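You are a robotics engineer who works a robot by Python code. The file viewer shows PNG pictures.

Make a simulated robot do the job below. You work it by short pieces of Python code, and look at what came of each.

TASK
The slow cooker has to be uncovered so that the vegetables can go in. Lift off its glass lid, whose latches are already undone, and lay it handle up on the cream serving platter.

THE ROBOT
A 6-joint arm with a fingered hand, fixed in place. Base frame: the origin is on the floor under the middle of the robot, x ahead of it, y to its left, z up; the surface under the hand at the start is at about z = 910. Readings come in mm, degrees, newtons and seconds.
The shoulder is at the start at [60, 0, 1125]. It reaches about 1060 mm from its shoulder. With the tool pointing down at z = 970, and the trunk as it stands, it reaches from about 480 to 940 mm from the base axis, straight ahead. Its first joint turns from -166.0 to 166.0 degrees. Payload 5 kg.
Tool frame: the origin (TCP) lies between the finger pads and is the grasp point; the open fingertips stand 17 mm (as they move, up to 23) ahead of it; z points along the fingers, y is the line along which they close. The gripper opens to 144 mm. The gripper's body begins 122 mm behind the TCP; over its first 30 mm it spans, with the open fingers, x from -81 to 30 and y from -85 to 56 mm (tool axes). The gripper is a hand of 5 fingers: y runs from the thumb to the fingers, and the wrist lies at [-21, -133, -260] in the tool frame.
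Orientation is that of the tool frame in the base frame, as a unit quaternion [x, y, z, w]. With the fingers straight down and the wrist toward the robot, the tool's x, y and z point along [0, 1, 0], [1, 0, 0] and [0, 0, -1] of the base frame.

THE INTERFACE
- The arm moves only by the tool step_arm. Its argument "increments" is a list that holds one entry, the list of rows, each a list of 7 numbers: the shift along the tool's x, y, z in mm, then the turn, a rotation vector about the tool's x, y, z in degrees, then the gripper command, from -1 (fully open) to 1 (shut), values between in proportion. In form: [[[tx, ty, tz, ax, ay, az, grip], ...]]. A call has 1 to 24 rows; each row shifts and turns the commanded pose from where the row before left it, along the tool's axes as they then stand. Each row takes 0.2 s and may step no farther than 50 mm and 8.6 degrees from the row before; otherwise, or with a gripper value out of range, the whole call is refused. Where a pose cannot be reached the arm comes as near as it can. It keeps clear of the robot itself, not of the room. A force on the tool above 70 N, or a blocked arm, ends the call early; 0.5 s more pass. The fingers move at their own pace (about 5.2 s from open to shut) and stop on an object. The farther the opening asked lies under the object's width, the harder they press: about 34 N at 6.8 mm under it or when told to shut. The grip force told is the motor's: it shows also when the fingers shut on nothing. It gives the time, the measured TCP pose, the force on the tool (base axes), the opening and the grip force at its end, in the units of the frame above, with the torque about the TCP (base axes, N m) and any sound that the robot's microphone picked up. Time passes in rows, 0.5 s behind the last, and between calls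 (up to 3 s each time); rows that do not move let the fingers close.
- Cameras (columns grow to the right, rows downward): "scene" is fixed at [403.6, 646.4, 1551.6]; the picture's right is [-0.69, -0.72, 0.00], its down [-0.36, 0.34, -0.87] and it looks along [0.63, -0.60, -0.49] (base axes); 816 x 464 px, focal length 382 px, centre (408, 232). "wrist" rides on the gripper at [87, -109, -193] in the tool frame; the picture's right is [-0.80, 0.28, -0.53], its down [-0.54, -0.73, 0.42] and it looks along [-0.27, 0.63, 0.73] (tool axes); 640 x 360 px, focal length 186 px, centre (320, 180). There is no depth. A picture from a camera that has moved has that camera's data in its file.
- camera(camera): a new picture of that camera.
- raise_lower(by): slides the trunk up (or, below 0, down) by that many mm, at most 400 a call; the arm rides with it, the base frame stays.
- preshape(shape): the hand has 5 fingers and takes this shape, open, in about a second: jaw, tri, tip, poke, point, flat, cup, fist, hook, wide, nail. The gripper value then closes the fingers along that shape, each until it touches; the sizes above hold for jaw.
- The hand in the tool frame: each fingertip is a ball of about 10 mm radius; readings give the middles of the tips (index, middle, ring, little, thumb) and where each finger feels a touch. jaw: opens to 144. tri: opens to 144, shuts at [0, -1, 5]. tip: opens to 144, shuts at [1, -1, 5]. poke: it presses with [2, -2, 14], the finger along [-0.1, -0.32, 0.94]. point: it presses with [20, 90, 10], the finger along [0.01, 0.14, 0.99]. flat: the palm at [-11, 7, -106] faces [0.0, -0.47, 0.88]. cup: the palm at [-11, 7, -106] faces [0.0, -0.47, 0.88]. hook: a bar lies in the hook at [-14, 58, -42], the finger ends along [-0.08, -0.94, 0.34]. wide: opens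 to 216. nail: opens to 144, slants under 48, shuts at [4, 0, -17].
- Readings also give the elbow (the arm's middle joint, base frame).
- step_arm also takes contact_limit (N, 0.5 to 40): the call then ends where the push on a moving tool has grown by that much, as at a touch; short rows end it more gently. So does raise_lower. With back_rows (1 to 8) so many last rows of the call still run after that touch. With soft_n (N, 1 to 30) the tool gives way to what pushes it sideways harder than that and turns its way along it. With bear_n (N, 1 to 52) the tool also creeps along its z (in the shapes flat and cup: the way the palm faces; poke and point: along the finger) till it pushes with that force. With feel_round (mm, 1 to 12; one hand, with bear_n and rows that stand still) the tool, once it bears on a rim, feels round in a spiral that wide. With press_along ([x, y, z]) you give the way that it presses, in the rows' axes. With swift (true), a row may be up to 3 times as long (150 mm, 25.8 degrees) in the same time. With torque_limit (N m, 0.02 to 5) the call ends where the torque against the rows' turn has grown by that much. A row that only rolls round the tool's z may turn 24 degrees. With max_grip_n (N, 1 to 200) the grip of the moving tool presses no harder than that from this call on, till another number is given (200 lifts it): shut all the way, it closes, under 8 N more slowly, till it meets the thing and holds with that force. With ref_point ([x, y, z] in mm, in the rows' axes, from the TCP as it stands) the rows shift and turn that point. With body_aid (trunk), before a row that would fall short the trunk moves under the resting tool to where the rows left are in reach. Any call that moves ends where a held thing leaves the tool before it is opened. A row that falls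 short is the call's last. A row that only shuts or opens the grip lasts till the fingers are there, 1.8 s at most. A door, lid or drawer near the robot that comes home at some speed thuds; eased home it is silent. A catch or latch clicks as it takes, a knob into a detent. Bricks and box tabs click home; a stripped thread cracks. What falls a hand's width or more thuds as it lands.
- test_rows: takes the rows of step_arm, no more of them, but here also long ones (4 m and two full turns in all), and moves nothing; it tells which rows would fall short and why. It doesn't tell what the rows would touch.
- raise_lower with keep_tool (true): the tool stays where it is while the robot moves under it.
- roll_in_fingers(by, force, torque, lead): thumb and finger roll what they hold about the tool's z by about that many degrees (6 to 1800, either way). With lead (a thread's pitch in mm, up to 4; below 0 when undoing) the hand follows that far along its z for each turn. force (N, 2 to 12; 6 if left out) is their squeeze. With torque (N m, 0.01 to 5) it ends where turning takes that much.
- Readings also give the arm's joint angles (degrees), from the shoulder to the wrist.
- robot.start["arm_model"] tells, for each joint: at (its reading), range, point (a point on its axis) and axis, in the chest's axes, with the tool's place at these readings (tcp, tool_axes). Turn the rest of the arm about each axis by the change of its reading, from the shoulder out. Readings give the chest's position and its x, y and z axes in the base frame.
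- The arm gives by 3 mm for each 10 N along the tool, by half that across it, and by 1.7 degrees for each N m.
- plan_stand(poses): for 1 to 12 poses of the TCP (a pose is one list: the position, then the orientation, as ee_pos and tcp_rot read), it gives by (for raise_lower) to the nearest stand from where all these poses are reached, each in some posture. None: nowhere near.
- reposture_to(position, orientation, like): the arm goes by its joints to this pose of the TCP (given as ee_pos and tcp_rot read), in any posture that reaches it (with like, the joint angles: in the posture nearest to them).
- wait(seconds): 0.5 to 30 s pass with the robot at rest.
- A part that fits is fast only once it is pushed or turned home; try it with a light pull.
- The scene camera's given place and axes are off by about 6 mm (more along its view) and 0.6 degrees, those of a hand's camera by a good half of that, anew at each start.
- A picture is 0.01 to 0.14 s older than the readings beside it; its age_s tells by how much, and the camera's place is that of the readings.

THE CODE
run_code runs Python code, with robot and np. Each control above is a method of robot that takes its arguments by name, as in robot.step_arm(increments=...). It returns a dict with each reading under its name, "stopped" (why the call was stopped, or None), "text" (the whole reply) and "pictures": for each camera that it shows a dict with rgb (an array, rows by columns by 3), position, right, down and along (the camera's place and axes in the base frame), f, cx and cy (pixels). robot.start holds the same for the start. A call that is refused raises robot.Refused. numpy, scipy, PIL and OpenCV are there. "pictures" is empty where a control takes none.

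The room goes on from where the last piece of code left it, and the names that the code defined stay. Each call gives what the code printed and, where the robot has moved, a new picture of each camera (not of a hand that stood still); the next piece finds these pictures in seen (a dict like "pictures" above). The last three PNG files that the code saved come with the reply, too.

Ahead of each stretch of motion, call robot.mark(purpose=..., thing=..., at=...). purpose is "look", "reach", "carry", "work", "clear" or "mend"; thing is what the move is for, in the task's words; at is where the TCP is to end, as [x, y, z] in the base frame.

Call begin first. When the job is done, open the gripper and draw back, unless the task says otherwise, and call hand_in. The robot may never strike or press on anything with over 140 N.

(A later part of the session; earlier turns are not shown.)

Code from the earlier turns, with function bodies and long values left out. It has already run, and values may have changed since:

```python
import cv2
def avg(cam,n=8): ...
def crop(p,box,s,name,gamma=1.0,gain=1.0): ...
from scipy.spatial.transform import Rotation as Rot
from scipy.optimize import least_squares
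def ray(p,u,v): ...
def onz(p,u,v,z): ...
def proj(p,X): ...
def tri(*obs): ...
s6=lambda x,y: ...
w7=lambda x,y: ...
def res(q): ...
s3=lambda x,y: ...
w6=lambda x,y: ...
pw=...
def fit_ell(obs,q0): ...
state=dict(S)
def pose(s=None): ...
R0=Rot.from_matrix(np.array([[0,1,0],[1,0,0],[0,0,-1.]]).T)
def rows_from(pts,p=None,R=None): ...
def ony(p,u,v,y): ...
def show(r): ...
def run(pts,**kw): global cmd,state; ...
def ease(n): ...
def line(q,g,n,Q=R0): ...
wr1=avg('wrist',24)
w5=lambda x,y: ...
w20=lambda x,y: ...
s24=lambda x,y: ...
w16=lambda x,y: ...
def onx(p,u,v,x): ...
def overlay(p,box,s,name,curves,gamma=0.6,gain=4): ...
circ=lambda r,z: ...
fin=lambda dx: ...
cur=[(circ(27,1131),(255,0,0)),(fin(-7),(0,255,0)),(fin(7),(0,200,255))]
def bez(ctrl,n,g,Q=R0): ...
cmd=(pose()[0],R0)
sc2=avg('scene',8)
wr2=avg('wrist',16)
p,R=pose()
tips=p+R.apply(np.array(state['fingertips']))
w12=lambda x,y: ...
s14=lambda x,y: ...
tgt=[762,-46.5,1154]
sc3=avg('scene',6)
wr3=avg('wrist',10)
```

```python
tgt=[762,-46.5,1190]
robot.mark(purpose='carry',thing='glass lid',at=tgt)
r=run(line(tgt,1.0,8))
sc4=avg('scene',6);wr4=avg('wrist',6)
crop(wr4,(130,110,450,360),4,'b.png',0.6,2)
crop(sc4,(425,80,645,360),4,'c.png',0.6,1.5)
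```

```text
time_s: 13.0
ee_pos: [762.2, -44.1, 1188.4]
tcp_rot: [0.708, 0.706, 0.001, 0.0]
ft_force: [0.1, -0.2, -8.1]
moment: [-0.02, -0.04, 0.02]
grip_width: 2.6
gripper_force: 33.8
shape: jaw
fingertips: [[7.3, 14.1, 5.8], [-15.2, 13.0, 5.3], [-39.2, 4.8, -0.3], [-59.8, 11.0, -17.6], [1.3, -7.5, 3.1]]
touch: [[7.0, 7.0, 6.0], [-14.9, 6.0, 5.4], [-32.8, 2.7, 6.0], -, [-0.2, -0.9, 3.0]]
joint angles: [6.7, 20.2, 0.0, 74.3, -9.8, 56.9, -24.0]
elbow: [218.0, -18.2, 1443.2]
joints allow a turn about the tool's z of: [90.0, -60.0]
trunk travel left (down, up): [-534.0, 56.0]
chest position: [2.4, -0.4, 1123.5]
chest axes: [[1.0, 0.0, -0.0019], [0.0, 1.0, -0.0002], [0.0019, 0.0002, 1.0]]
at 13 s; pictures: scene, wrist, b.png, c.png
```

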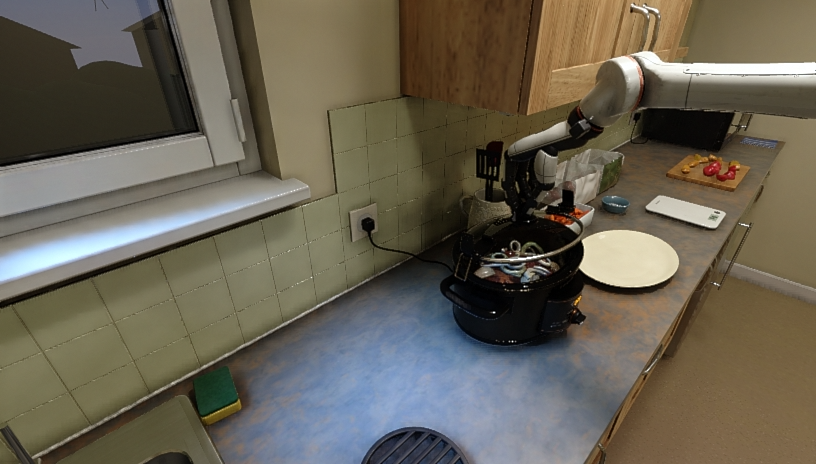

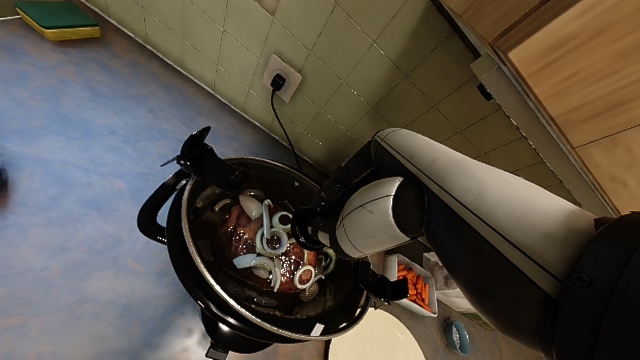

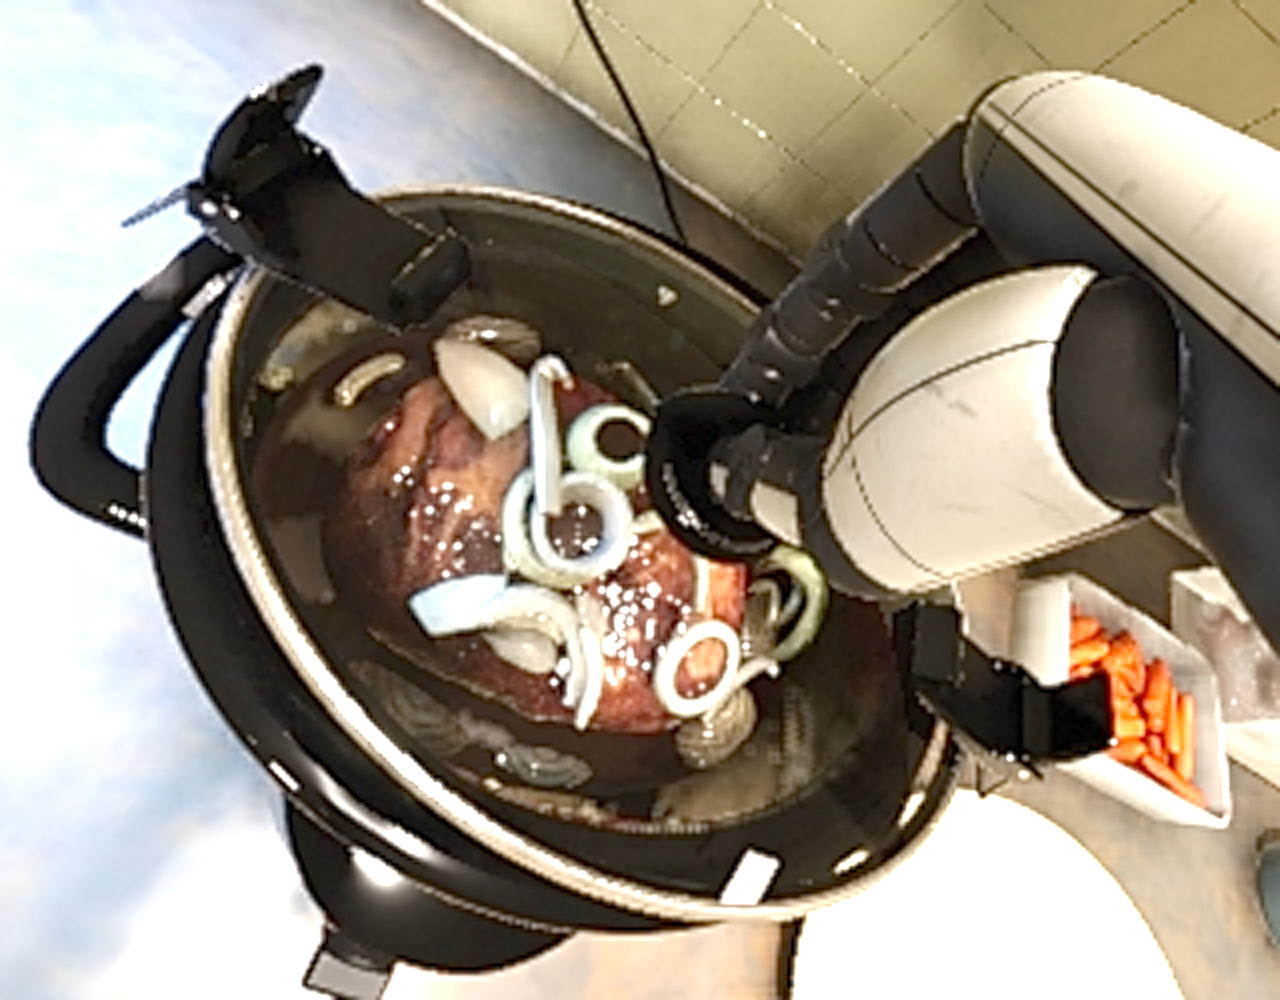

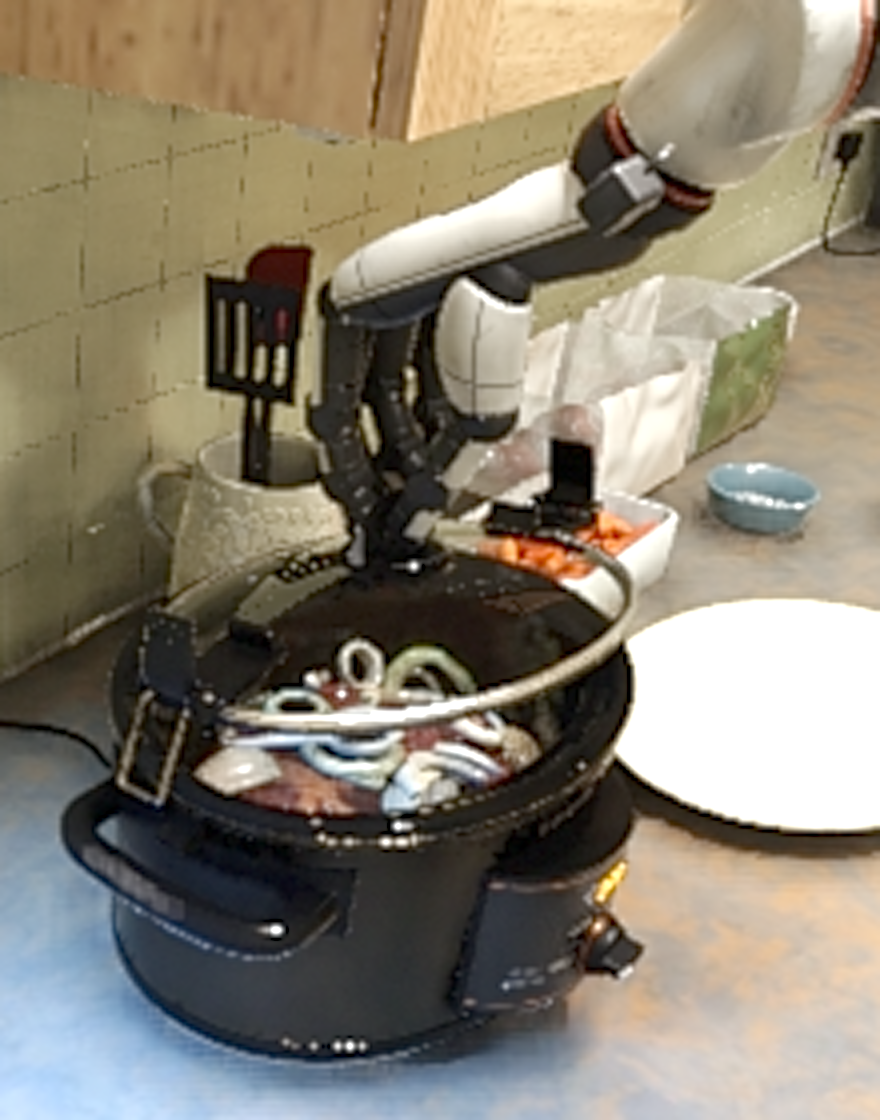

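```python
w4=lambda x,y:(wr4,130+x/4,110+y/4)
s4=lambda x,y:(sc4,425+x/4,80+y/4)
print('loop bottom',tri(s4(140,795),w4(125,222)),tri(s4(160,802),w4(125,222)))
print('latch top near',tri(s4(168,615),w4(290,80)),'far',tri(s4(572,440),w4(1110,710)))
ow=[w4(*x) for x in [(400,192),(470,190),(560,203),(650,238),(740,292),(230,305),(213,380),(220,470),(258,570),(325,672),(420,770),(530,850),(640,898),(740,914),(840,895),(905,845),(945,770)]]
os_=[s4(*x) for x in [(260,720),(340,720),(420,714),(500,692),(570,662),(615,630),(628,595),(600,560),(175,600),(230,570),(300,545)]]
def res(q):
    c=q[:3];R=Rot.from_rotvec(q[3:6],degrees=True);n=R.apply([0,0,1]);out=[]
    for o in ow+os_:
        O,d=ray(*o);P=R.inv().apply(O+d*((c-O)@n)/(d@n)-c);out.append((np.hypot(P[0]/q[6],P[1]/q[7])-1)*110)
    return out
f=least_squares(res,[761,-47,1135,0,0,0,108,155]);print(f.x,f.fun)
# platter outline automatically
def outline(p,seed,tol=45):
    im=p['rgb'];c=im[seed[1],seed[0]]
    m=(np.abs(im-c).max(2)<tol).astype(np.uint8)
    n,l=cv2.connectedComponents(m);m=(l==l[seed[1],seed[0]]).astype(np.uint8)
    m=cv2.resize(m*255,None,fx=4,fy=4,interpolation=cv2.INTER_LINEAR)>100
    C=max(cv2.findContours(m.astype(np.uint8),cv2.RETR_EXTERNAL,cv2.CHAIN_APPROX_NONE)[0],key=len)[:,0]
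    return (C+.5)/4
C1=outline(wr1,(370,330));C1=C1[C1[:,1]<356][::25]
C0=outline(sc4,(635,258));C0=C0[C0[:,0]>587][::30]
o1=[(wr1,*x) for x in C1];o0=[(sc4,*x) for x in C0];ow0=[w6(*x) for x in pw]
for obs in (o1+ow0,o1+o0,o1+o0+ow0): plat=fit_ell(obs,[640,-460,940,130,185,0])
```

```text
loop bottom (array([ 763.75,  153.85, 1102.06]), [4.7, 4.7]) (array([ 758.37,  151.4 , 1103.15]), [0.1, 0.1])
latch top near (array([ 784.84,  120.84, 1184.21]), [0.7, 0.7]) far (array([ 739.78, -198.77, 1194.75]), [0.2, 0.2])
[ 757.55  -43.48 1133.51    0.01    9.55   -6.31  109.49  149.09] [-0.8  -1.81 -1.14 -1.25 -0.44  1.75  1.15  0.56 -0.5  -1.38 -1.58 -0.49
  0.76  1.72  2.04  0.69 -1.6   1.74 -1.13  0.72 -1.49 -1.02  1.1   0.52
 -2.44  2.71  0.36  0.75]
[ 638.34 -453.87  941.88  122.38  177.07   -0.1 ] -5.550917811381921 [ 0.4  -0.07 -0.65 -0.22 -0.63  0.09  0.63  0.59 -0.26 -0.23  0.6  -1.4
 -1.96 -1.47 -1.22 -0.37  0.38 -0.29 -0.55 -0.68  0.44  0.41  0.75 -1.05
 -0.95 -0.67 -0.08  0.92  0.93  0.89 -0.24 -0.26 -0.22  0.44  0.46 -0.25
  0.19  0.26 -0.38 -0.56  0.98  2.35  2.64]
[ 634.21 -446.1   949.95  123.81  176.06   -0.1 ] -5.639962332410786 [ 0.83  0.41 -0.21  0.02 -0.62 -0.21  0.   -0.37 -1.54 -1.87 -1.41 -3.76
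 -3.16 -2.47 -2.05 -1.08 -0.23 -0.79 -0.96 -1.01  0.17  0.24  0.69 -0.94
 -0.71 -0.32  0.34  2.75  2.09  0.44 -0.82  0.71  1.59  3.06  0.64  0.81
  1.2   1.02 -0.36  0.32  0.5   1.07 -0.49 -1.39 -1.36  0.47  0.67  2.08
  1.03  0.25  0.31 -0.31  1.9   1.94]
[ 635.42 -448.48  948.42  123.09  176.54   -0.09] -5.3378756739083215 [ 1.1   0.69  0.08  0.33 -0.27  0.2   0.47  0.18 -0.92 -1.16 -0.61 -2.85
 -3.83 -3.19 -2.78 -1.79 -0.89 -1.38 -1.45 -1.37 -0.04  0.17  0.74 -0.81
 -0.52 -0.08  0.61  2.87  2.29  0.73 -0.46  0.4   1.31  2.86  0.55  0.86
  1.42  1.42  0.25  1.14  1.55  2.35  1.    0.14  0.04  1.59  1.44  2.55
  1.31  0.39  0.37 -0.29  1.93  2.03 -0.41 -0.27 -0.23 -1.39 -1.6  -1.77
 -1.33 -1.88 -2.52 -1.85 -1.4  -1.56 -1.33  0.31  1.53  1.63]
at 13 s; pictures: none, as the robot has not moved
```

```python
for z in (1050,1060,1070):
    print(z,np.array([onz(*w5(*x),z)[:2] for x in [(165,475),(90,440),(45,405),(31,355),(55,290),(100,235),(150,195)]]).round(0).tolist())
    print('  ',np.array([onz(*w7(*x),z)[:2] for x in [(225,490),(150,440),(108,380),(125,325),(180,260),(250,210)]]).round(0).tolist())
    print(' far',np.array([onz(*w7(*x),z)[:2] for x in [(840,870),(890,903),(930,908),(970,880),(1000,820),(1015,770)]]).round(0).tolist())
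# wrist-only fit with the size held
def res2(q):
    c=q[:3];R=Rot.from_rotvec(q[3:6],degrees=True);n=R.apply([0,0,1]);out=[]
    for o in ow:
        O,d=ray(*o);P=R.inv().apply(O+d*((c-O)@n)/(d@n)-c);out.append((np.hypot(P[0]/107,P[1]/153)-1)*110)
    return out
f2=least_squares(res2,[761,-47,1135,0,0,0]);print(f2.x,f2.fun)
R1=Rot.from_rotvec([0,-8,0],degrees=True)*R0
from scipy.interpolate import CubicSpline
from scipy.spatial.transform import Slerp
W=np.array([cmd[0],[725,-58,1213],[675,-140,1232],[645,-290,1230],[638,-420,1205],[637,-455,1140],[637,-455,1050]],float)
d=np.r_[0,np.cumsum(np.linalg.norm(np.diff(W,axis=0),axis=1))];cs=CubicSpline(d,W)
sl=Slerp([0,1],Rot.concatenate([R0,R1]))
carry=[(cs(s*d[-1]),sl(min(1,(i+1)/8)),1.0) for i,s in enumerate(ease(24))]
print(np.array([c[0] for c in carry]).round(0).tolist())
print(robot.test_rows(increments=[rows_from(carry,*cmd)])['text'])
```

```text
1050 [[688.0, 91.0], [688.0, 114.0], [691.0, 130.0], [702.0, 143.0], [723.0, 152.0], [746.0, 154.0], [767.0, 153.0]]
   [[685.0, 88.0], [687.0, 118.0], [699.0, 142.0], [723.0, 152.0], [761.0, 157.0], [802.0, 155.0]]
 far [[684.0, -185.0], [683.0, -212.0], [691.0, -230.0], [714.0, -244.0], [751.0, -249.0], [780.0, -248.0]]
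1060 [[686.0, 89.0], [685.0, 112.0], [688.0, 127.0], [699.0, 140.0], [719.0, 148.0], [742.0, 151.0], [762.0, 150.0]]
   [[679.0, 86.0], [681.0, 114.0], [693.0, 138.0], [716.0, 148.0], [754.0, 153.0], [794.0, 151.0]]
 far [[678.0, -182.0], [677.0, -208.0], [685.0, -226.0], [708.0, -239.0], [743.0, -244.0], [772.0, -243.0]]
1070 [[683.0, 88.0], [683.0, 110.0], [686.0, 125.0], [696.0, 137.0], [716.0, 145.0], [738.0, 148.0], [758.0, 147.0]]
   [[674.0, 83.0], [675.0, 111.0], [686.0, 134.0], [709.0, 144.0], [746.0, 149.0], [785.0, 147.0]]
 far [[672.0, -179.0], [672.0, -204.0], [679.0, -221.0], [701.0, -234.0], [736.0, -239.0], [764.0, -239.0]]
[ 770.06  -24.12 1177.67   24.52   31.77   70.84] [ 0.16 -0.91  0.39 -0.25  0.26  1.12  0.43 -0.03 -0.58 -0.9  -0.85 -0.25
  0.38  0.87  1.05  0.33 -1.29]
[[759.0, -46.0, 1192.0], [751.0, -47.0, 1197.0], [740.0, -50.0, 1204.0], [726.0, -57.0, 1213.0], [711.0, -71.0, 1220.0], [696.0, -92.0, 1226.0], [683.0, -119.0, 1230.0], [671.0, -150.0, 1232.0], [662.0, -183.0, 1233.0], [654.0, -217.0, 1232.0], [649.0, -252.0, 1231.0], [645.0, -290.0, 1230.0], [642.0, -330.0, 1230.0], [640.0, -368.0, 1226.0], [639.0, -401.0, 1217.0], [638.0, -427.0, 1198.0], [637.0, -444.0, 1172.0], [637.0, -454.0, 1143.0], [637.0, -459.0, 1115.0], [637.0, -460.0, 1091.0], [637.0, -459.0, 1073.0], [637.0, -457.0, 1060.0], [637.0, -456.0, 1052.0], [637.0, -455.0, 1050.0]]
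every row is in reach
fingertips at the last pose, as now bent (base frame): [[653.0, -448.0, 1045.0], [652.0, -470.0, 1046.0], [644.0, -494.0, 1051.0], [647.0, -515.0, 1068.0], [630.0, -454.0, 1045.0]]
at 13 s; pictures: scene, wrist
```

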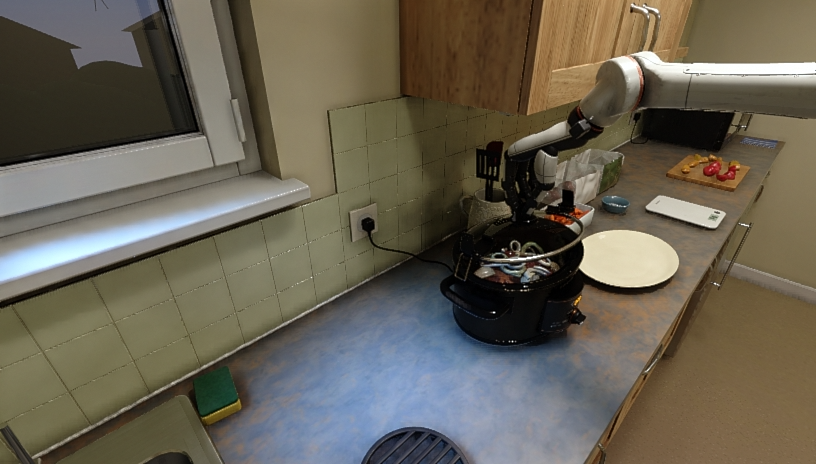

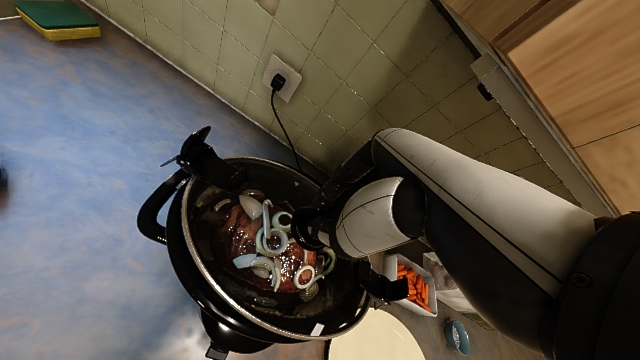

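```python
robot.mark(purpose='carry',thing='glass lid',at=[637,-455,1050])
r=run(carry)
sc5=avg('scene',6);wr5=avg('wrist',6)
crop(wr5,(130,110,450,360),4,'b.png',0.8,1)
crop(sc5,(555,170,705,310),8,'c.png',0.8,1)
```

```text
time_s: 18.7
ee_pos: [639.5, -455.3, 1051.0]
tcp_rot: [0.704, 0.707, 0.048, 0.047]
ft_force: [0.2, -0.5, -8.2]
moment: [0.02, -0.01, 0.04]
grip_width: 2.5
gripper_force: 33.8
shape: jaw
fingertips: [[7.8, 12.9, 5.0], [-15.2, 13.0, 5.3], [-39.2, 4.8, -0.3], [-59.8, 11.0, -17.6], [-0.1, -10.0, 3.1]]
touch: [[7.7, 7.1, 4.3], [-16.2, 4.0, 4.2], [-32.1, 2.3, 7.2], -, [0.7, -1.3, 2.7]]
joint angles: [49.2, 33.8, 0.0, 76.4, 31.9, 55.4, -89.8]
elbow: [209.0, -173.9, 1397.3]
joints allow a turn about the tool's z of: [30.0, -50.0]
trunk travel left (down, up): [-534.0, 56.0]
chest position: [0.7, -0.8, 1123.7]
chest axes: [[1.0, 0.0, -0.0014], [0.0, 1.0, 0.0013], [0.0014, -0.0013, 1.0]]
at 19 s; pictures: scene, wrist, b.png, c.png
```

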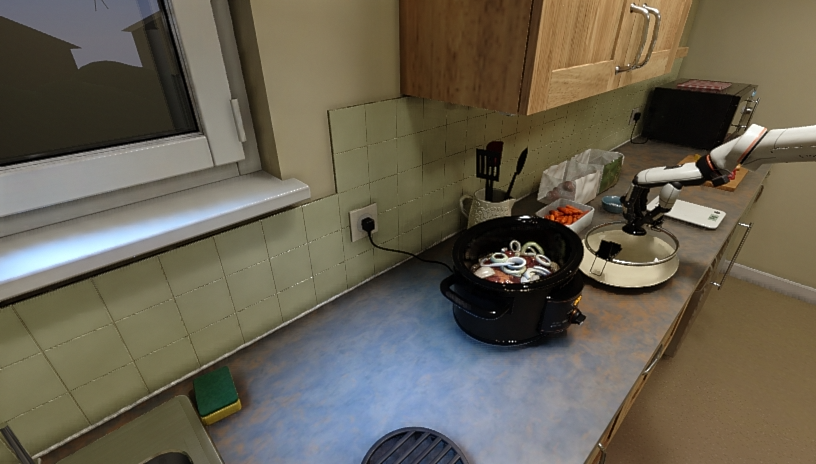

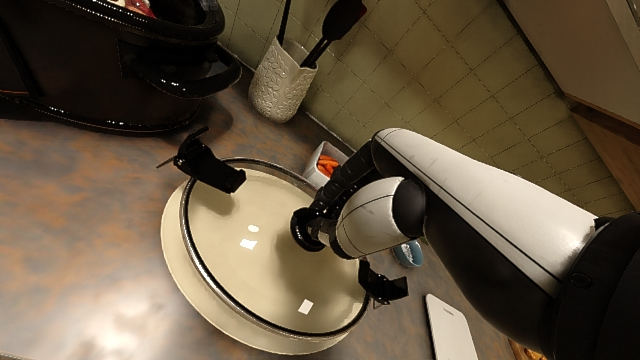

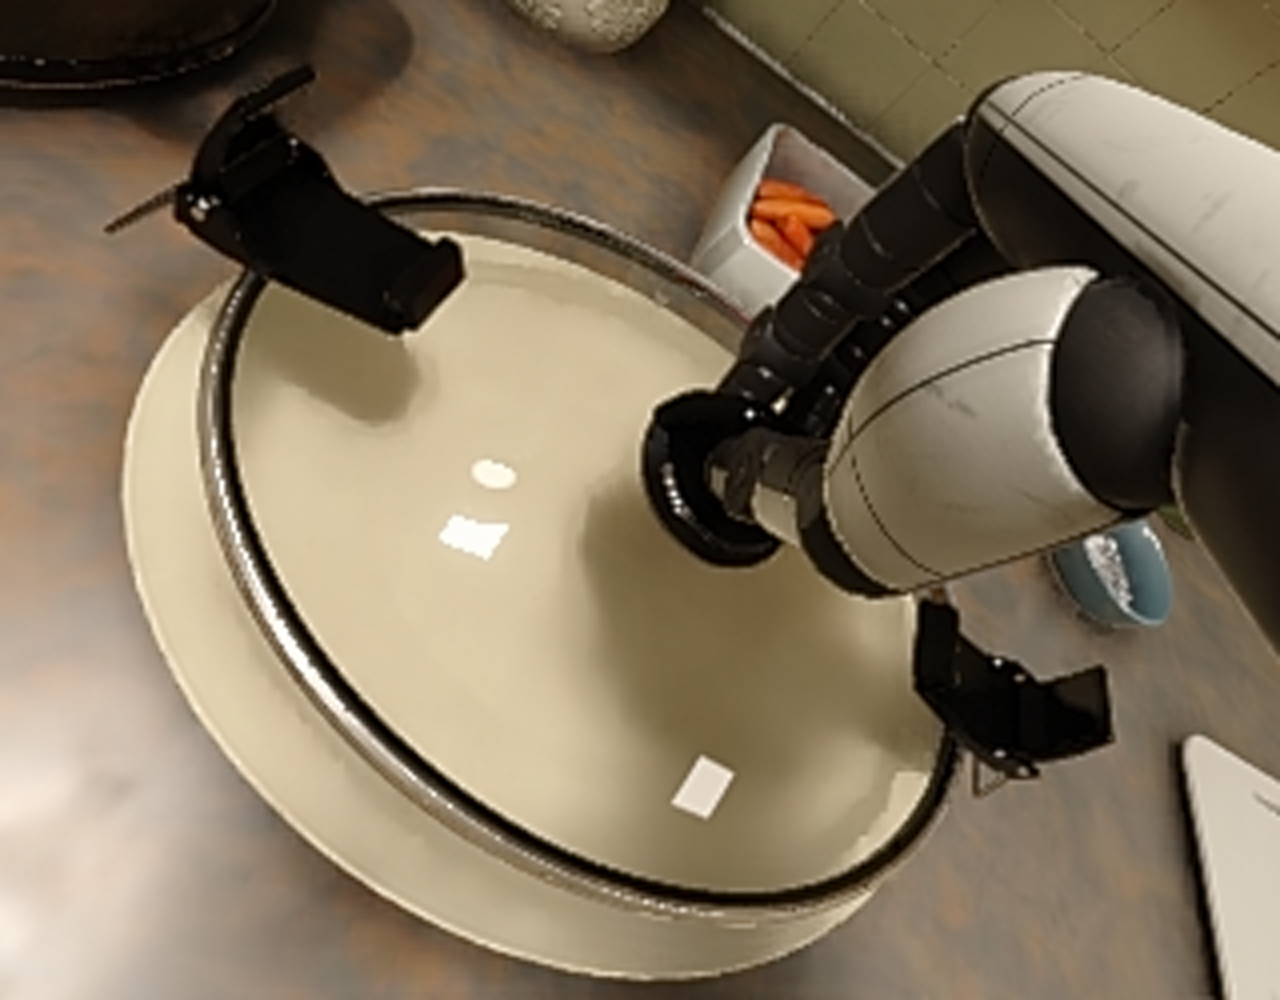

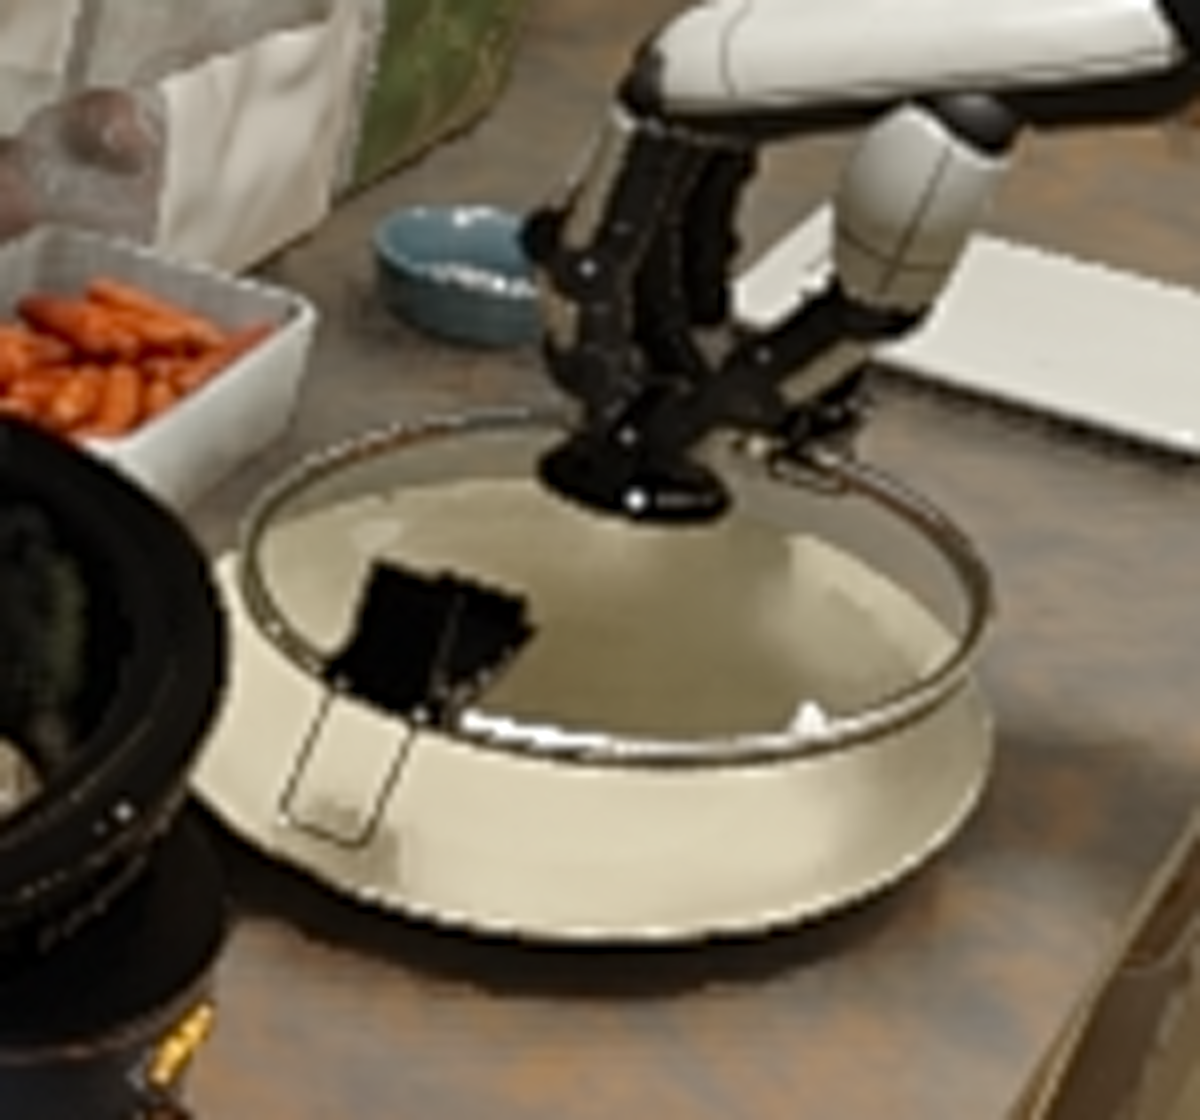

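```python
W4=lambda x,y:(wr5,130+x/4,110+y/4)
S8=lambda x,y:(sc5,555+x/8,170+y/8)
ow=[W4(*x) for x in [(400,200),(470,200),(560,217),(650,254),(730,310),(240,295),(215,380),(220,470),(255,570),(322,678),(420,775),(530,850),(640,892),(740,906),(840,892),(905,842),(945,770)]]
os_=[S8(*x) for x in [(520,420),(430,428),(340,458),(275,505),(250,560),(268,620),(310,665),(500,732),(600,752),(700,757),(800,745),(890,715),(955,665),(983,600),(960,545),(905,497),(860,472)]]
f=least_squares(res,[640,-455,995,0,0,0,108,155]);print(f.x,f.fun)
op=[W4(*x) for x in [(215,290),(165,345),(133,420),(123,500),(140,600),(190,700),(270,802),(380,890),(500,952),(620,979),(720,976),(810,942),(870,897)]]
for obs in (op+o1,op+o1+ow0,op+o0,op+o1+o0+ow0): plat=fit_ell(obs,[640,-460,940,130,185,0])
print('loop near',tri(S8(365,845),W4(108,232)),'far',tri(S8(845,492),W4(976,795)))
print('foot',tri(S8(635,485),W4(720,480)))
```

```text
[ 633.31 -449.15  996.76   -0.43    0.15  -11.42  100.46  144.55] [-0.77 -1.22 -0.04  1.74  0.33  1.05  0.79  0.5  -0.25 -0.87 -2.14 -2.48
 -3.   -2.7  -0.81 -0.55  0.61 -3.03  0.48  0.31 -0.01 -0.01  0.07  0.91
 -3.94 -0.51  1.98  2.81  2.66  1.44  2.28  1.79  0.98  0.74]
[ 640.87 -463.6   931.94  122.88  179.81   -0.09] -5.1724903097175225 [ 1.15  0.32 -0.28 -0.18 -0.08 -0.62 -0.55 -0.61  0.06  0.26  0.54  0.14
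  0.68  0.38 -0.2  -0.87 -0.48 -0.85 -0.04  0.61  0.7  -0.    0.19  1.22
 -0.59 -1.1  -0.75 -0.6   0.17  0.87  0.15 -0.13 -0.27  0.86  0.81  1.12
 -0.77 -0.75 -0.56 -0.08]
[ 640.9  -461.88  933.51  122.94  179.72   -0.1 ] -5.4987007474375105 [-0.19 -0.78 -1.14 -0.84 -0.55 -0.94 -0.75 -0.71  0.02  0.28  0.61  0.27
  0.86 -0.34 -0.89 -1.49 -0.99 -1.28 -0.4   0.32  0.47 -0.19  0.05  1.11
 -0.67 -1.31 -0.94 -0.79 -0.02  0.66 -0.1  -0.43 -0.64  0.41  0.28  0.51
 -1.44 -1.46 -1.29 -0.81  2.72  2.58  2.3   0.93  0.75  0.74  1.39  1.29
  0.39  0.5   0.11 -1.07 -1.67 -0.08  1.68  2.38]
[ 640.24 -466.48  938.35  124.73  181.11   -0.07] -4.095002822758884 [ 0.8   0.09 -0.55 -0.6  -0.73 -1.49 -1.69 -2.03 -1.69 -1.86 -2.03 -3.08
 -3.31  1.28  0.91 -0.33 -1.14 -0.74  0.01  1.49 -0.77 -0.36  0.37  0.6
 -0.25  0.99  1.81  3.06  2.3   1.76  1.61  2.77  1.93  2.37  0.62 -0.71
 -1.04 -1.88  0.25  0.4 ]
[ 638.25 -456.48  942.78  122.79  178.58   -0.11] -6.059930719477178 [-4.59 -4.72 -4.63 -3.99 -3.38 -3.51 -3.1  -2.87 -1.98 -1.54 -1.04 -1.17
 -0.44  0.45  0.19 -0.17  0.49  0.25  1.1   1.75  1.79  1.02  1.09  1.95
 -0.02 -4.95 -4.3  -3.86 -2.8  -1.84 -2.26 -2.27 -2.13 -0.75 -0.54  0.02
 -1.56 -1.28 -0.82 -0.06  4.69  4.07  2.32  0.76 -1.3  -0.11  1.78 -0.2
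  0.48  1.42  1.79  0.98  2.2   2.9   3.94  2.72  1.78  1.47  2.8   2.51
  3.63  2.47  1.69  1.82  1.31  3.67  3.84  0.55  0.86  1.19  0.49  0.82
  1.05  1.8   1.06 -0.19 -0.55 -1.34 -2.81 -3.57 -2.08 -0.43  0.16]
loop near (array([ 636.48, -261.64,  971.82]), [2.0, 2.0]) far (array([ 604.6 , -636.68,  967.09]), [1.4, 1.4])
foot (array([ 635.97, -458.84, 1026.07]), [0.3, 0.3])
at 19 s; pictures: none, as the robot has not moved
```

```python
robot.mark(purpose='carry',thing='glass lid onto the cream serving platter',at=[641,-460,988])
pts=[([639,-457.5,1042],R1,1.0),([640.5,-460,1028],R1,1.0),([640.5,-460,1014],R1,1.0)]+[([640.5,-460,z],R1,1.0) for z in np.arange(1011,974,-2.5)]
r=run(pts,contact_limit=5)
sc6=avg('scene',6);wr6=avg('wrist',6)
crop(wr6,(130,110,450,360),4,'b.png',0.8,1)
crop(sc6,(555,170,705,310),8,'c.png',0.8,1)
```

```text
time_s: 22.1
ee_pos: [642.3, -459.3, 1002.5]
tcp_rot: [0.705, 0.706, 0.047, 0.049]
ft_force: [0.8, -1.2, -7.7]
moment: [-0.07, 0.0, 0.0]
grip_width: 2.9
gripper_force: 34.4
shape: jaw
fingertips: [[5.1, 12.8, 6.3], [-16.4, 12.3, 4.0], [-39.1, 3.6, -1.8], [-59.8, 11.0, -17.6], [-0.1, -10.0, 3.1]]
touch: [[6.1, 7.1, 3.7], [-17.0, 5.2, 3.2], [-33.1, 1.3, 2.5], -, [-1.8, -2.2, 2.8]]
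joint angles: [49.2, 37.1, 0.0, 78.1, 36.7, 51.2, -94.0]
elbow: [221.3, -183.1, 1383.9]
joints allow a turn about the tool's z of: [30.0, -50.0]
trunk travel left (down, up): [-534.0, 56.0]
chest position: [0.6, -0.8, 1123.6]
chest axes: [[1.0, 0.0, -0.0014], [0.0, 1.0, 0.0014], [0.0014, -0.0014, 1.0]]
stopped in row 10: the force on the tool changed by as much as was asked; the commanded pose now lies on the row's line, as far along as the tool got
at 22 s; pictures: scene, wrist, b.png, c.png
```

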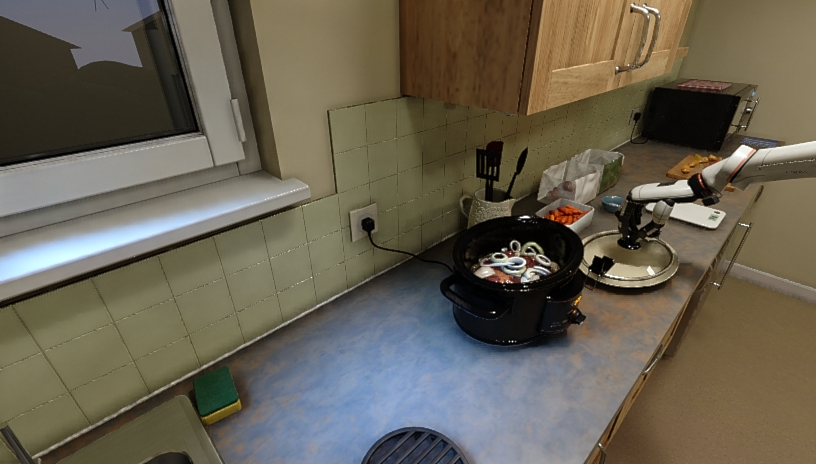

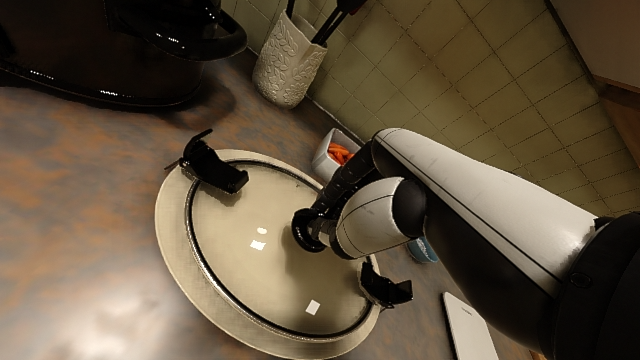

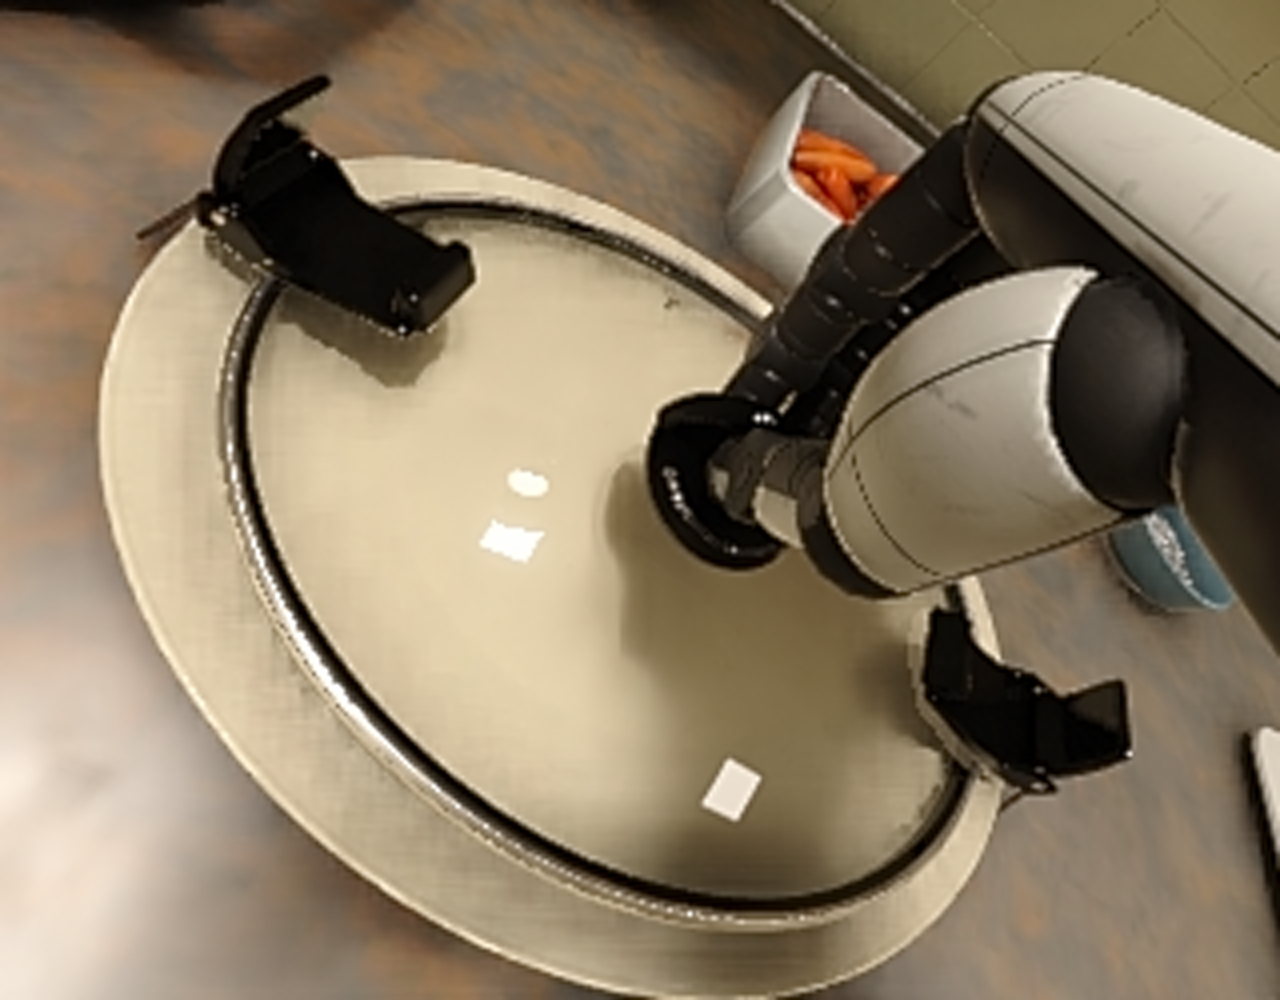

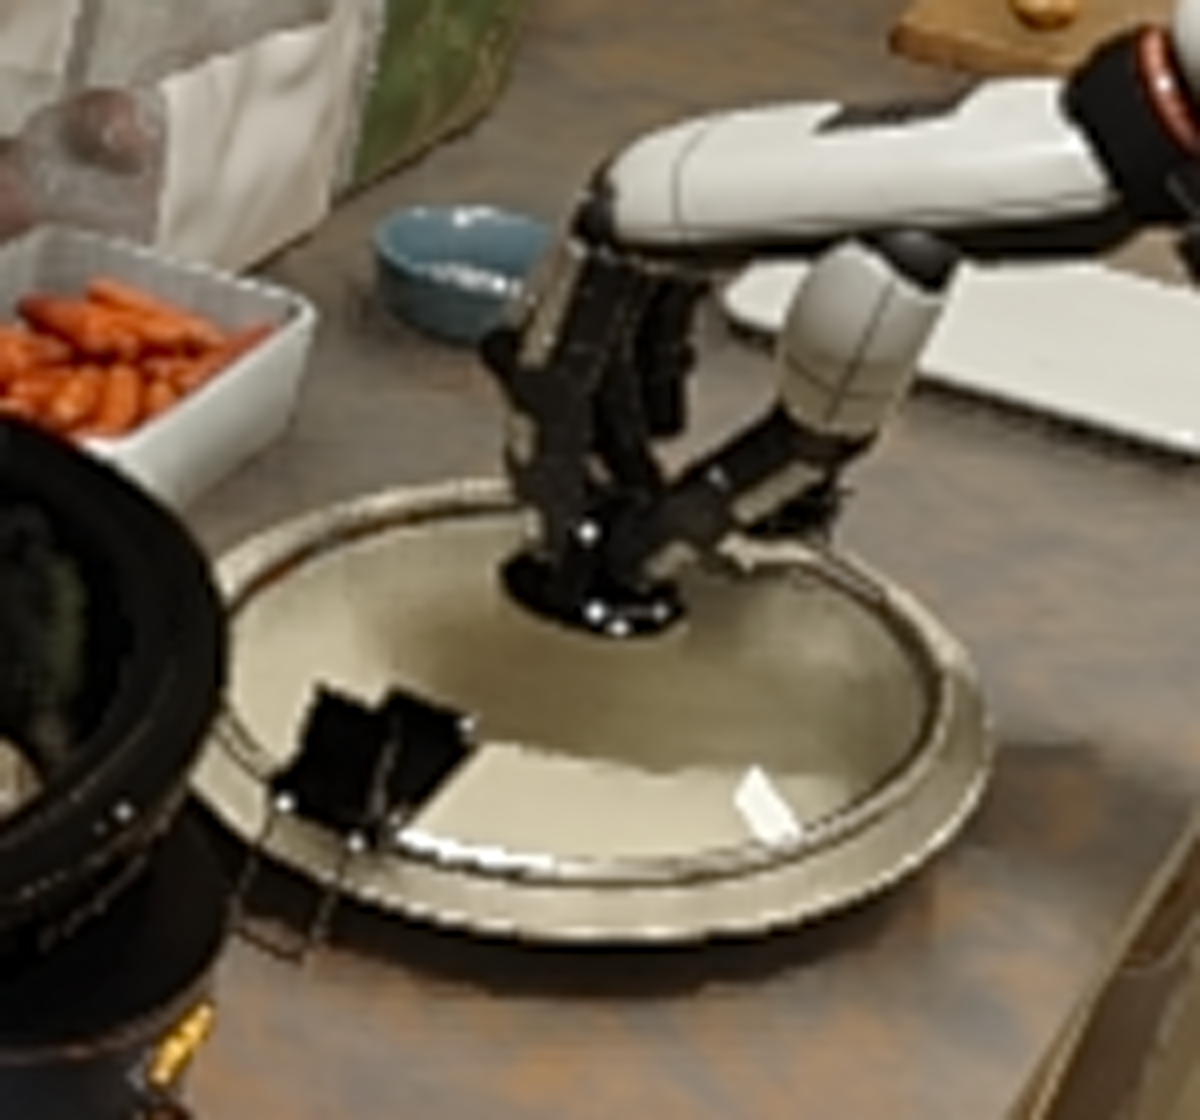

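```python
V4=lambda x,y:(wr6,130+x/4,110+y/4)
T8=lambda x,y:(sc6,555+x/8,170+y/8)
ow=[V4(*x) for x in [(410,210),(480,206),(560,220),(650,255),(740,315),(258,300),(235,380),(238,470),(270,575),(335,690),(430,788),(540,860),(650,902),(750,916),(850,903),(920,855),(958,795)]]
os_=[T8(*x) for x in [(500,503),(420,510),(330,540),(260,585),(225,730),(260,770),(450,850),(550,870),(650,874),(750,857),(850,815),(920,755),(943,695),(925,635),(870,590),(820,562)]]
f=least_squares(res,[640,-455,945,0,0,0,108,155]);print(f.x,f.fun)
op6=[V4(*x) for x in [(350,160),(430,157),(540,182),(650,228),(760,297),(180,230),(130,300),(100,410),(110,520),(155,640),(230,760),(340,868),(470,947),(600,990),(800,988),(900,942),(965,875),(997,815),(997,650),(978,590)]]
for obs in (op6+op+o1,op6+op+o1+ow0,op6+o0): plat=fit_ell(obs,[640,-460,940,130,185,0])
print('loop near',tri(T8(303,960),V4(138,238)))
print('foot',tri(T8(592,597),V4(725,483)))
crop(wr6,(150,120,250,200),10,'a.png',0.6,1.5)
crop(wr6,(350,250,430,330),12,'b.png',0.6,1.5)
```

```text
[ 637.41 -459.2   948.22   -2.34    0.5   -11.18  103.28  146.45] [-0.49 -0.03  0.21  0.48 -1.79  1.23  0.16 -0.4  -0.68 -0.25 -0.78 -1.62
 -2.24 -2.24 -0.88 -0.42  0.27 -0.79  1.89  0.43 -0.6   0.77  0.31 -3.04
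 -0.09  2.23  1.78  0.55  1.16  2.67  3.45 -0.1  -1.75]
[ 639.95 -459.67  937.87  122.55  178.53   -0.11] -6.3940262741341165 [-0.67  0.93  1.    2.28  4.81 -0.87 -1.12 -0.58 -0.19  0.2   1.16  1.52
  1.21  0.51 -0.69 -0.81  0.01  2.04  3.21  3.04 -1.66 -1.79 -1.75 -1.19
 -0.73 -1.07 -0.94 -1.05 -0.49 -0.39 -0.13 -0.46  0.21 -0.19 -0.51 -0.85
 -0.07 -0.16  0.87  1.68  1.9   1.28  1.52  2.55  0.72 -2.63 -2.08 -1.77
 -0.86 -0.06 -0.7  -0.95 -1.09  0.   -0.09  0.18 -1.68 -1.61 -1.33 -0.69]
[ 640.26 -459.52  937.39  122.9   178.8    -0.11] -6.108353668182863 [-0.68  0.97  1.05  2.27  4.71 -1.07 -1.4  -0.93 -0.56 -0.16  0.86  1.32
  1.14  0.57 -0.42 -0.45  0.38  2.36  3.31  3.04 -1.84 -2.05 -2.08 -1.56
 -1.1  -1.41 -1.19 -1.18 -0.49 -0.24  0.12 -0.12  0.56 -0.53 -0.86 -1.23
 -0.48 -0.61  0.39  1.18  1.37  0.73  0.96  1.99  0.16 -2.48 -2.02 -1.79
 -0.96 -0.22 -0.93 -1.23 -1.42 -0.35 -0.46 -0.18 -2.04 -1.96 -1.67 -1.03
  1.25  1.4   1.6   0.8   1.11  1.36  2.15  1.71  0.55  0.35 -0.29 -1.59
 -2.17 -0.54  1.14  1.72]
[ 639.52 -462.53  940.31  125.12  179.49   -0.08] -4.702094376089927 [-0.11  1.   -0.06 -0.45  0.17 -0.49 -1.21 -1.36 -1.52 -1.58 -0.96 -0.76
 -1.06 -1.66 -2.72 -3.   -2.65 -1.24 -1.88 -2.62  1.75  1.09 -0.5  -1.65
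 -0.41  0.49  2.04 -0.23  0.13  0.76  0.86 -0.16  0.89  1.5   2.54  1.57
  1.02  1.06  2.57  2.19  3.    1.46  0.25 -0.05 -0.96  1.04  0.97]
loop near (array([ 645.85, -269.21,  915.56]), [1.6, 1.6])
foot (array([ 639.45, -466.18,  975.77]), [0.7, 0.7])
at 22 s; pictures: a.png, b.png
```

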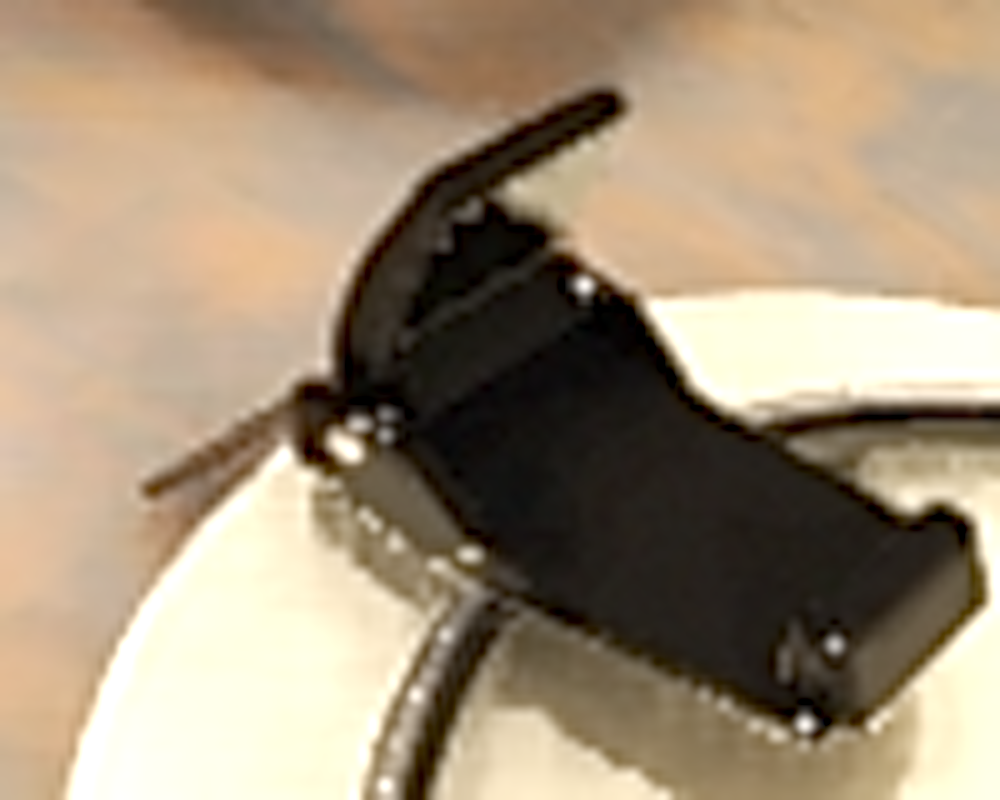

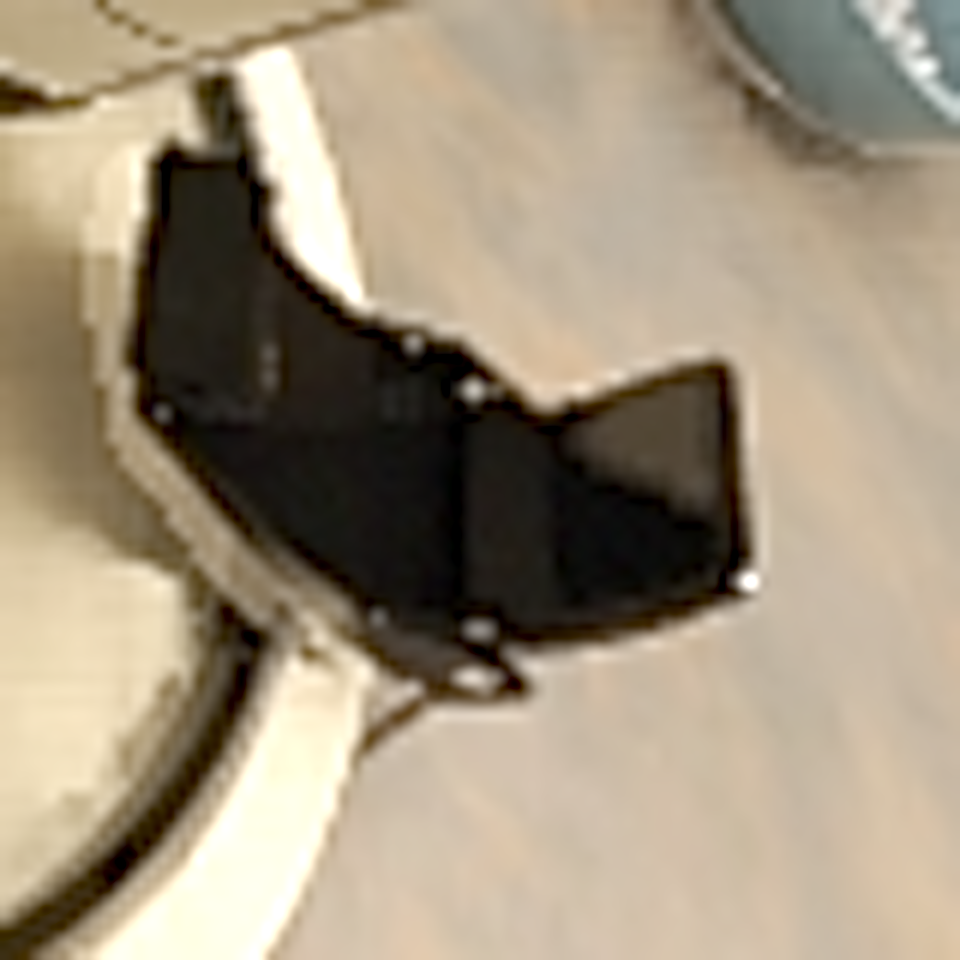

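```python
p0,Rm=pose();cmd=(p0,Rm)
robot.mark(purpose='carry',thing='glass lid onto the cream serving platter',at=[642,-459,992])
r=run([(p0+[0,0,-1.2*i],Rm,1.0) for i in range(1,17)],contact_limit=8)
sc7=avg('scene',6);wr7=avg('wrist',6)
crop(wr7,(130,110,450,360),4,'b.png',0.8,1)
crop(sc7,(555,170,705,310),8,'c.png',0.8,1)
```

```text
time_s: 23.6
ee_pos: [640.9, -460.0, 1001.4]
tcp_rot: [0.706, 0.705, 0.047, 0.048]
ft_force: [-0.8, -0.5, -6.1]
moment: [-0.1, 0.05, -0.21]
grip_width: 3.8
gripper_force: 33.7
shape: jaw
fingertips: [[11.5, 12.8, 5.9], [-16.4, 12.3, 4.0], [-39.1, 3.6, -1.8], [-59.8, 11.0, -17.6], [1.6, -10.0, 3.1]]
touch: [[12.2, 5.4, 5.7], [-15.4, 3.5, 3.0], -, -, [2.4, -2.8, 3.2]]
joint angles: [49.3, 37.2, 0.0, 78.1, 36.7, 51.0, -93.7]
elbow: [219.8, -186.9, 1384.7]
joints allow a turn about the tool's z of: [30.0, -50.0]
trunk travel left (down, up): [-534.0, 56.0]
chest position: [0.5, -0.7, 1123.6]
chest axes: [[1.0, 0.0001, -0.0013], [-0.0001, 1.0, 0.0013], [0.0013, -0.0013, 1.0]]
stopped in row 5: the force on the tool changed by as much as was asked; the commanded pose now lies on the row's line, as far along as the tool got
at 24 s; pictures: scene, wrist, b.png, c.png
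```

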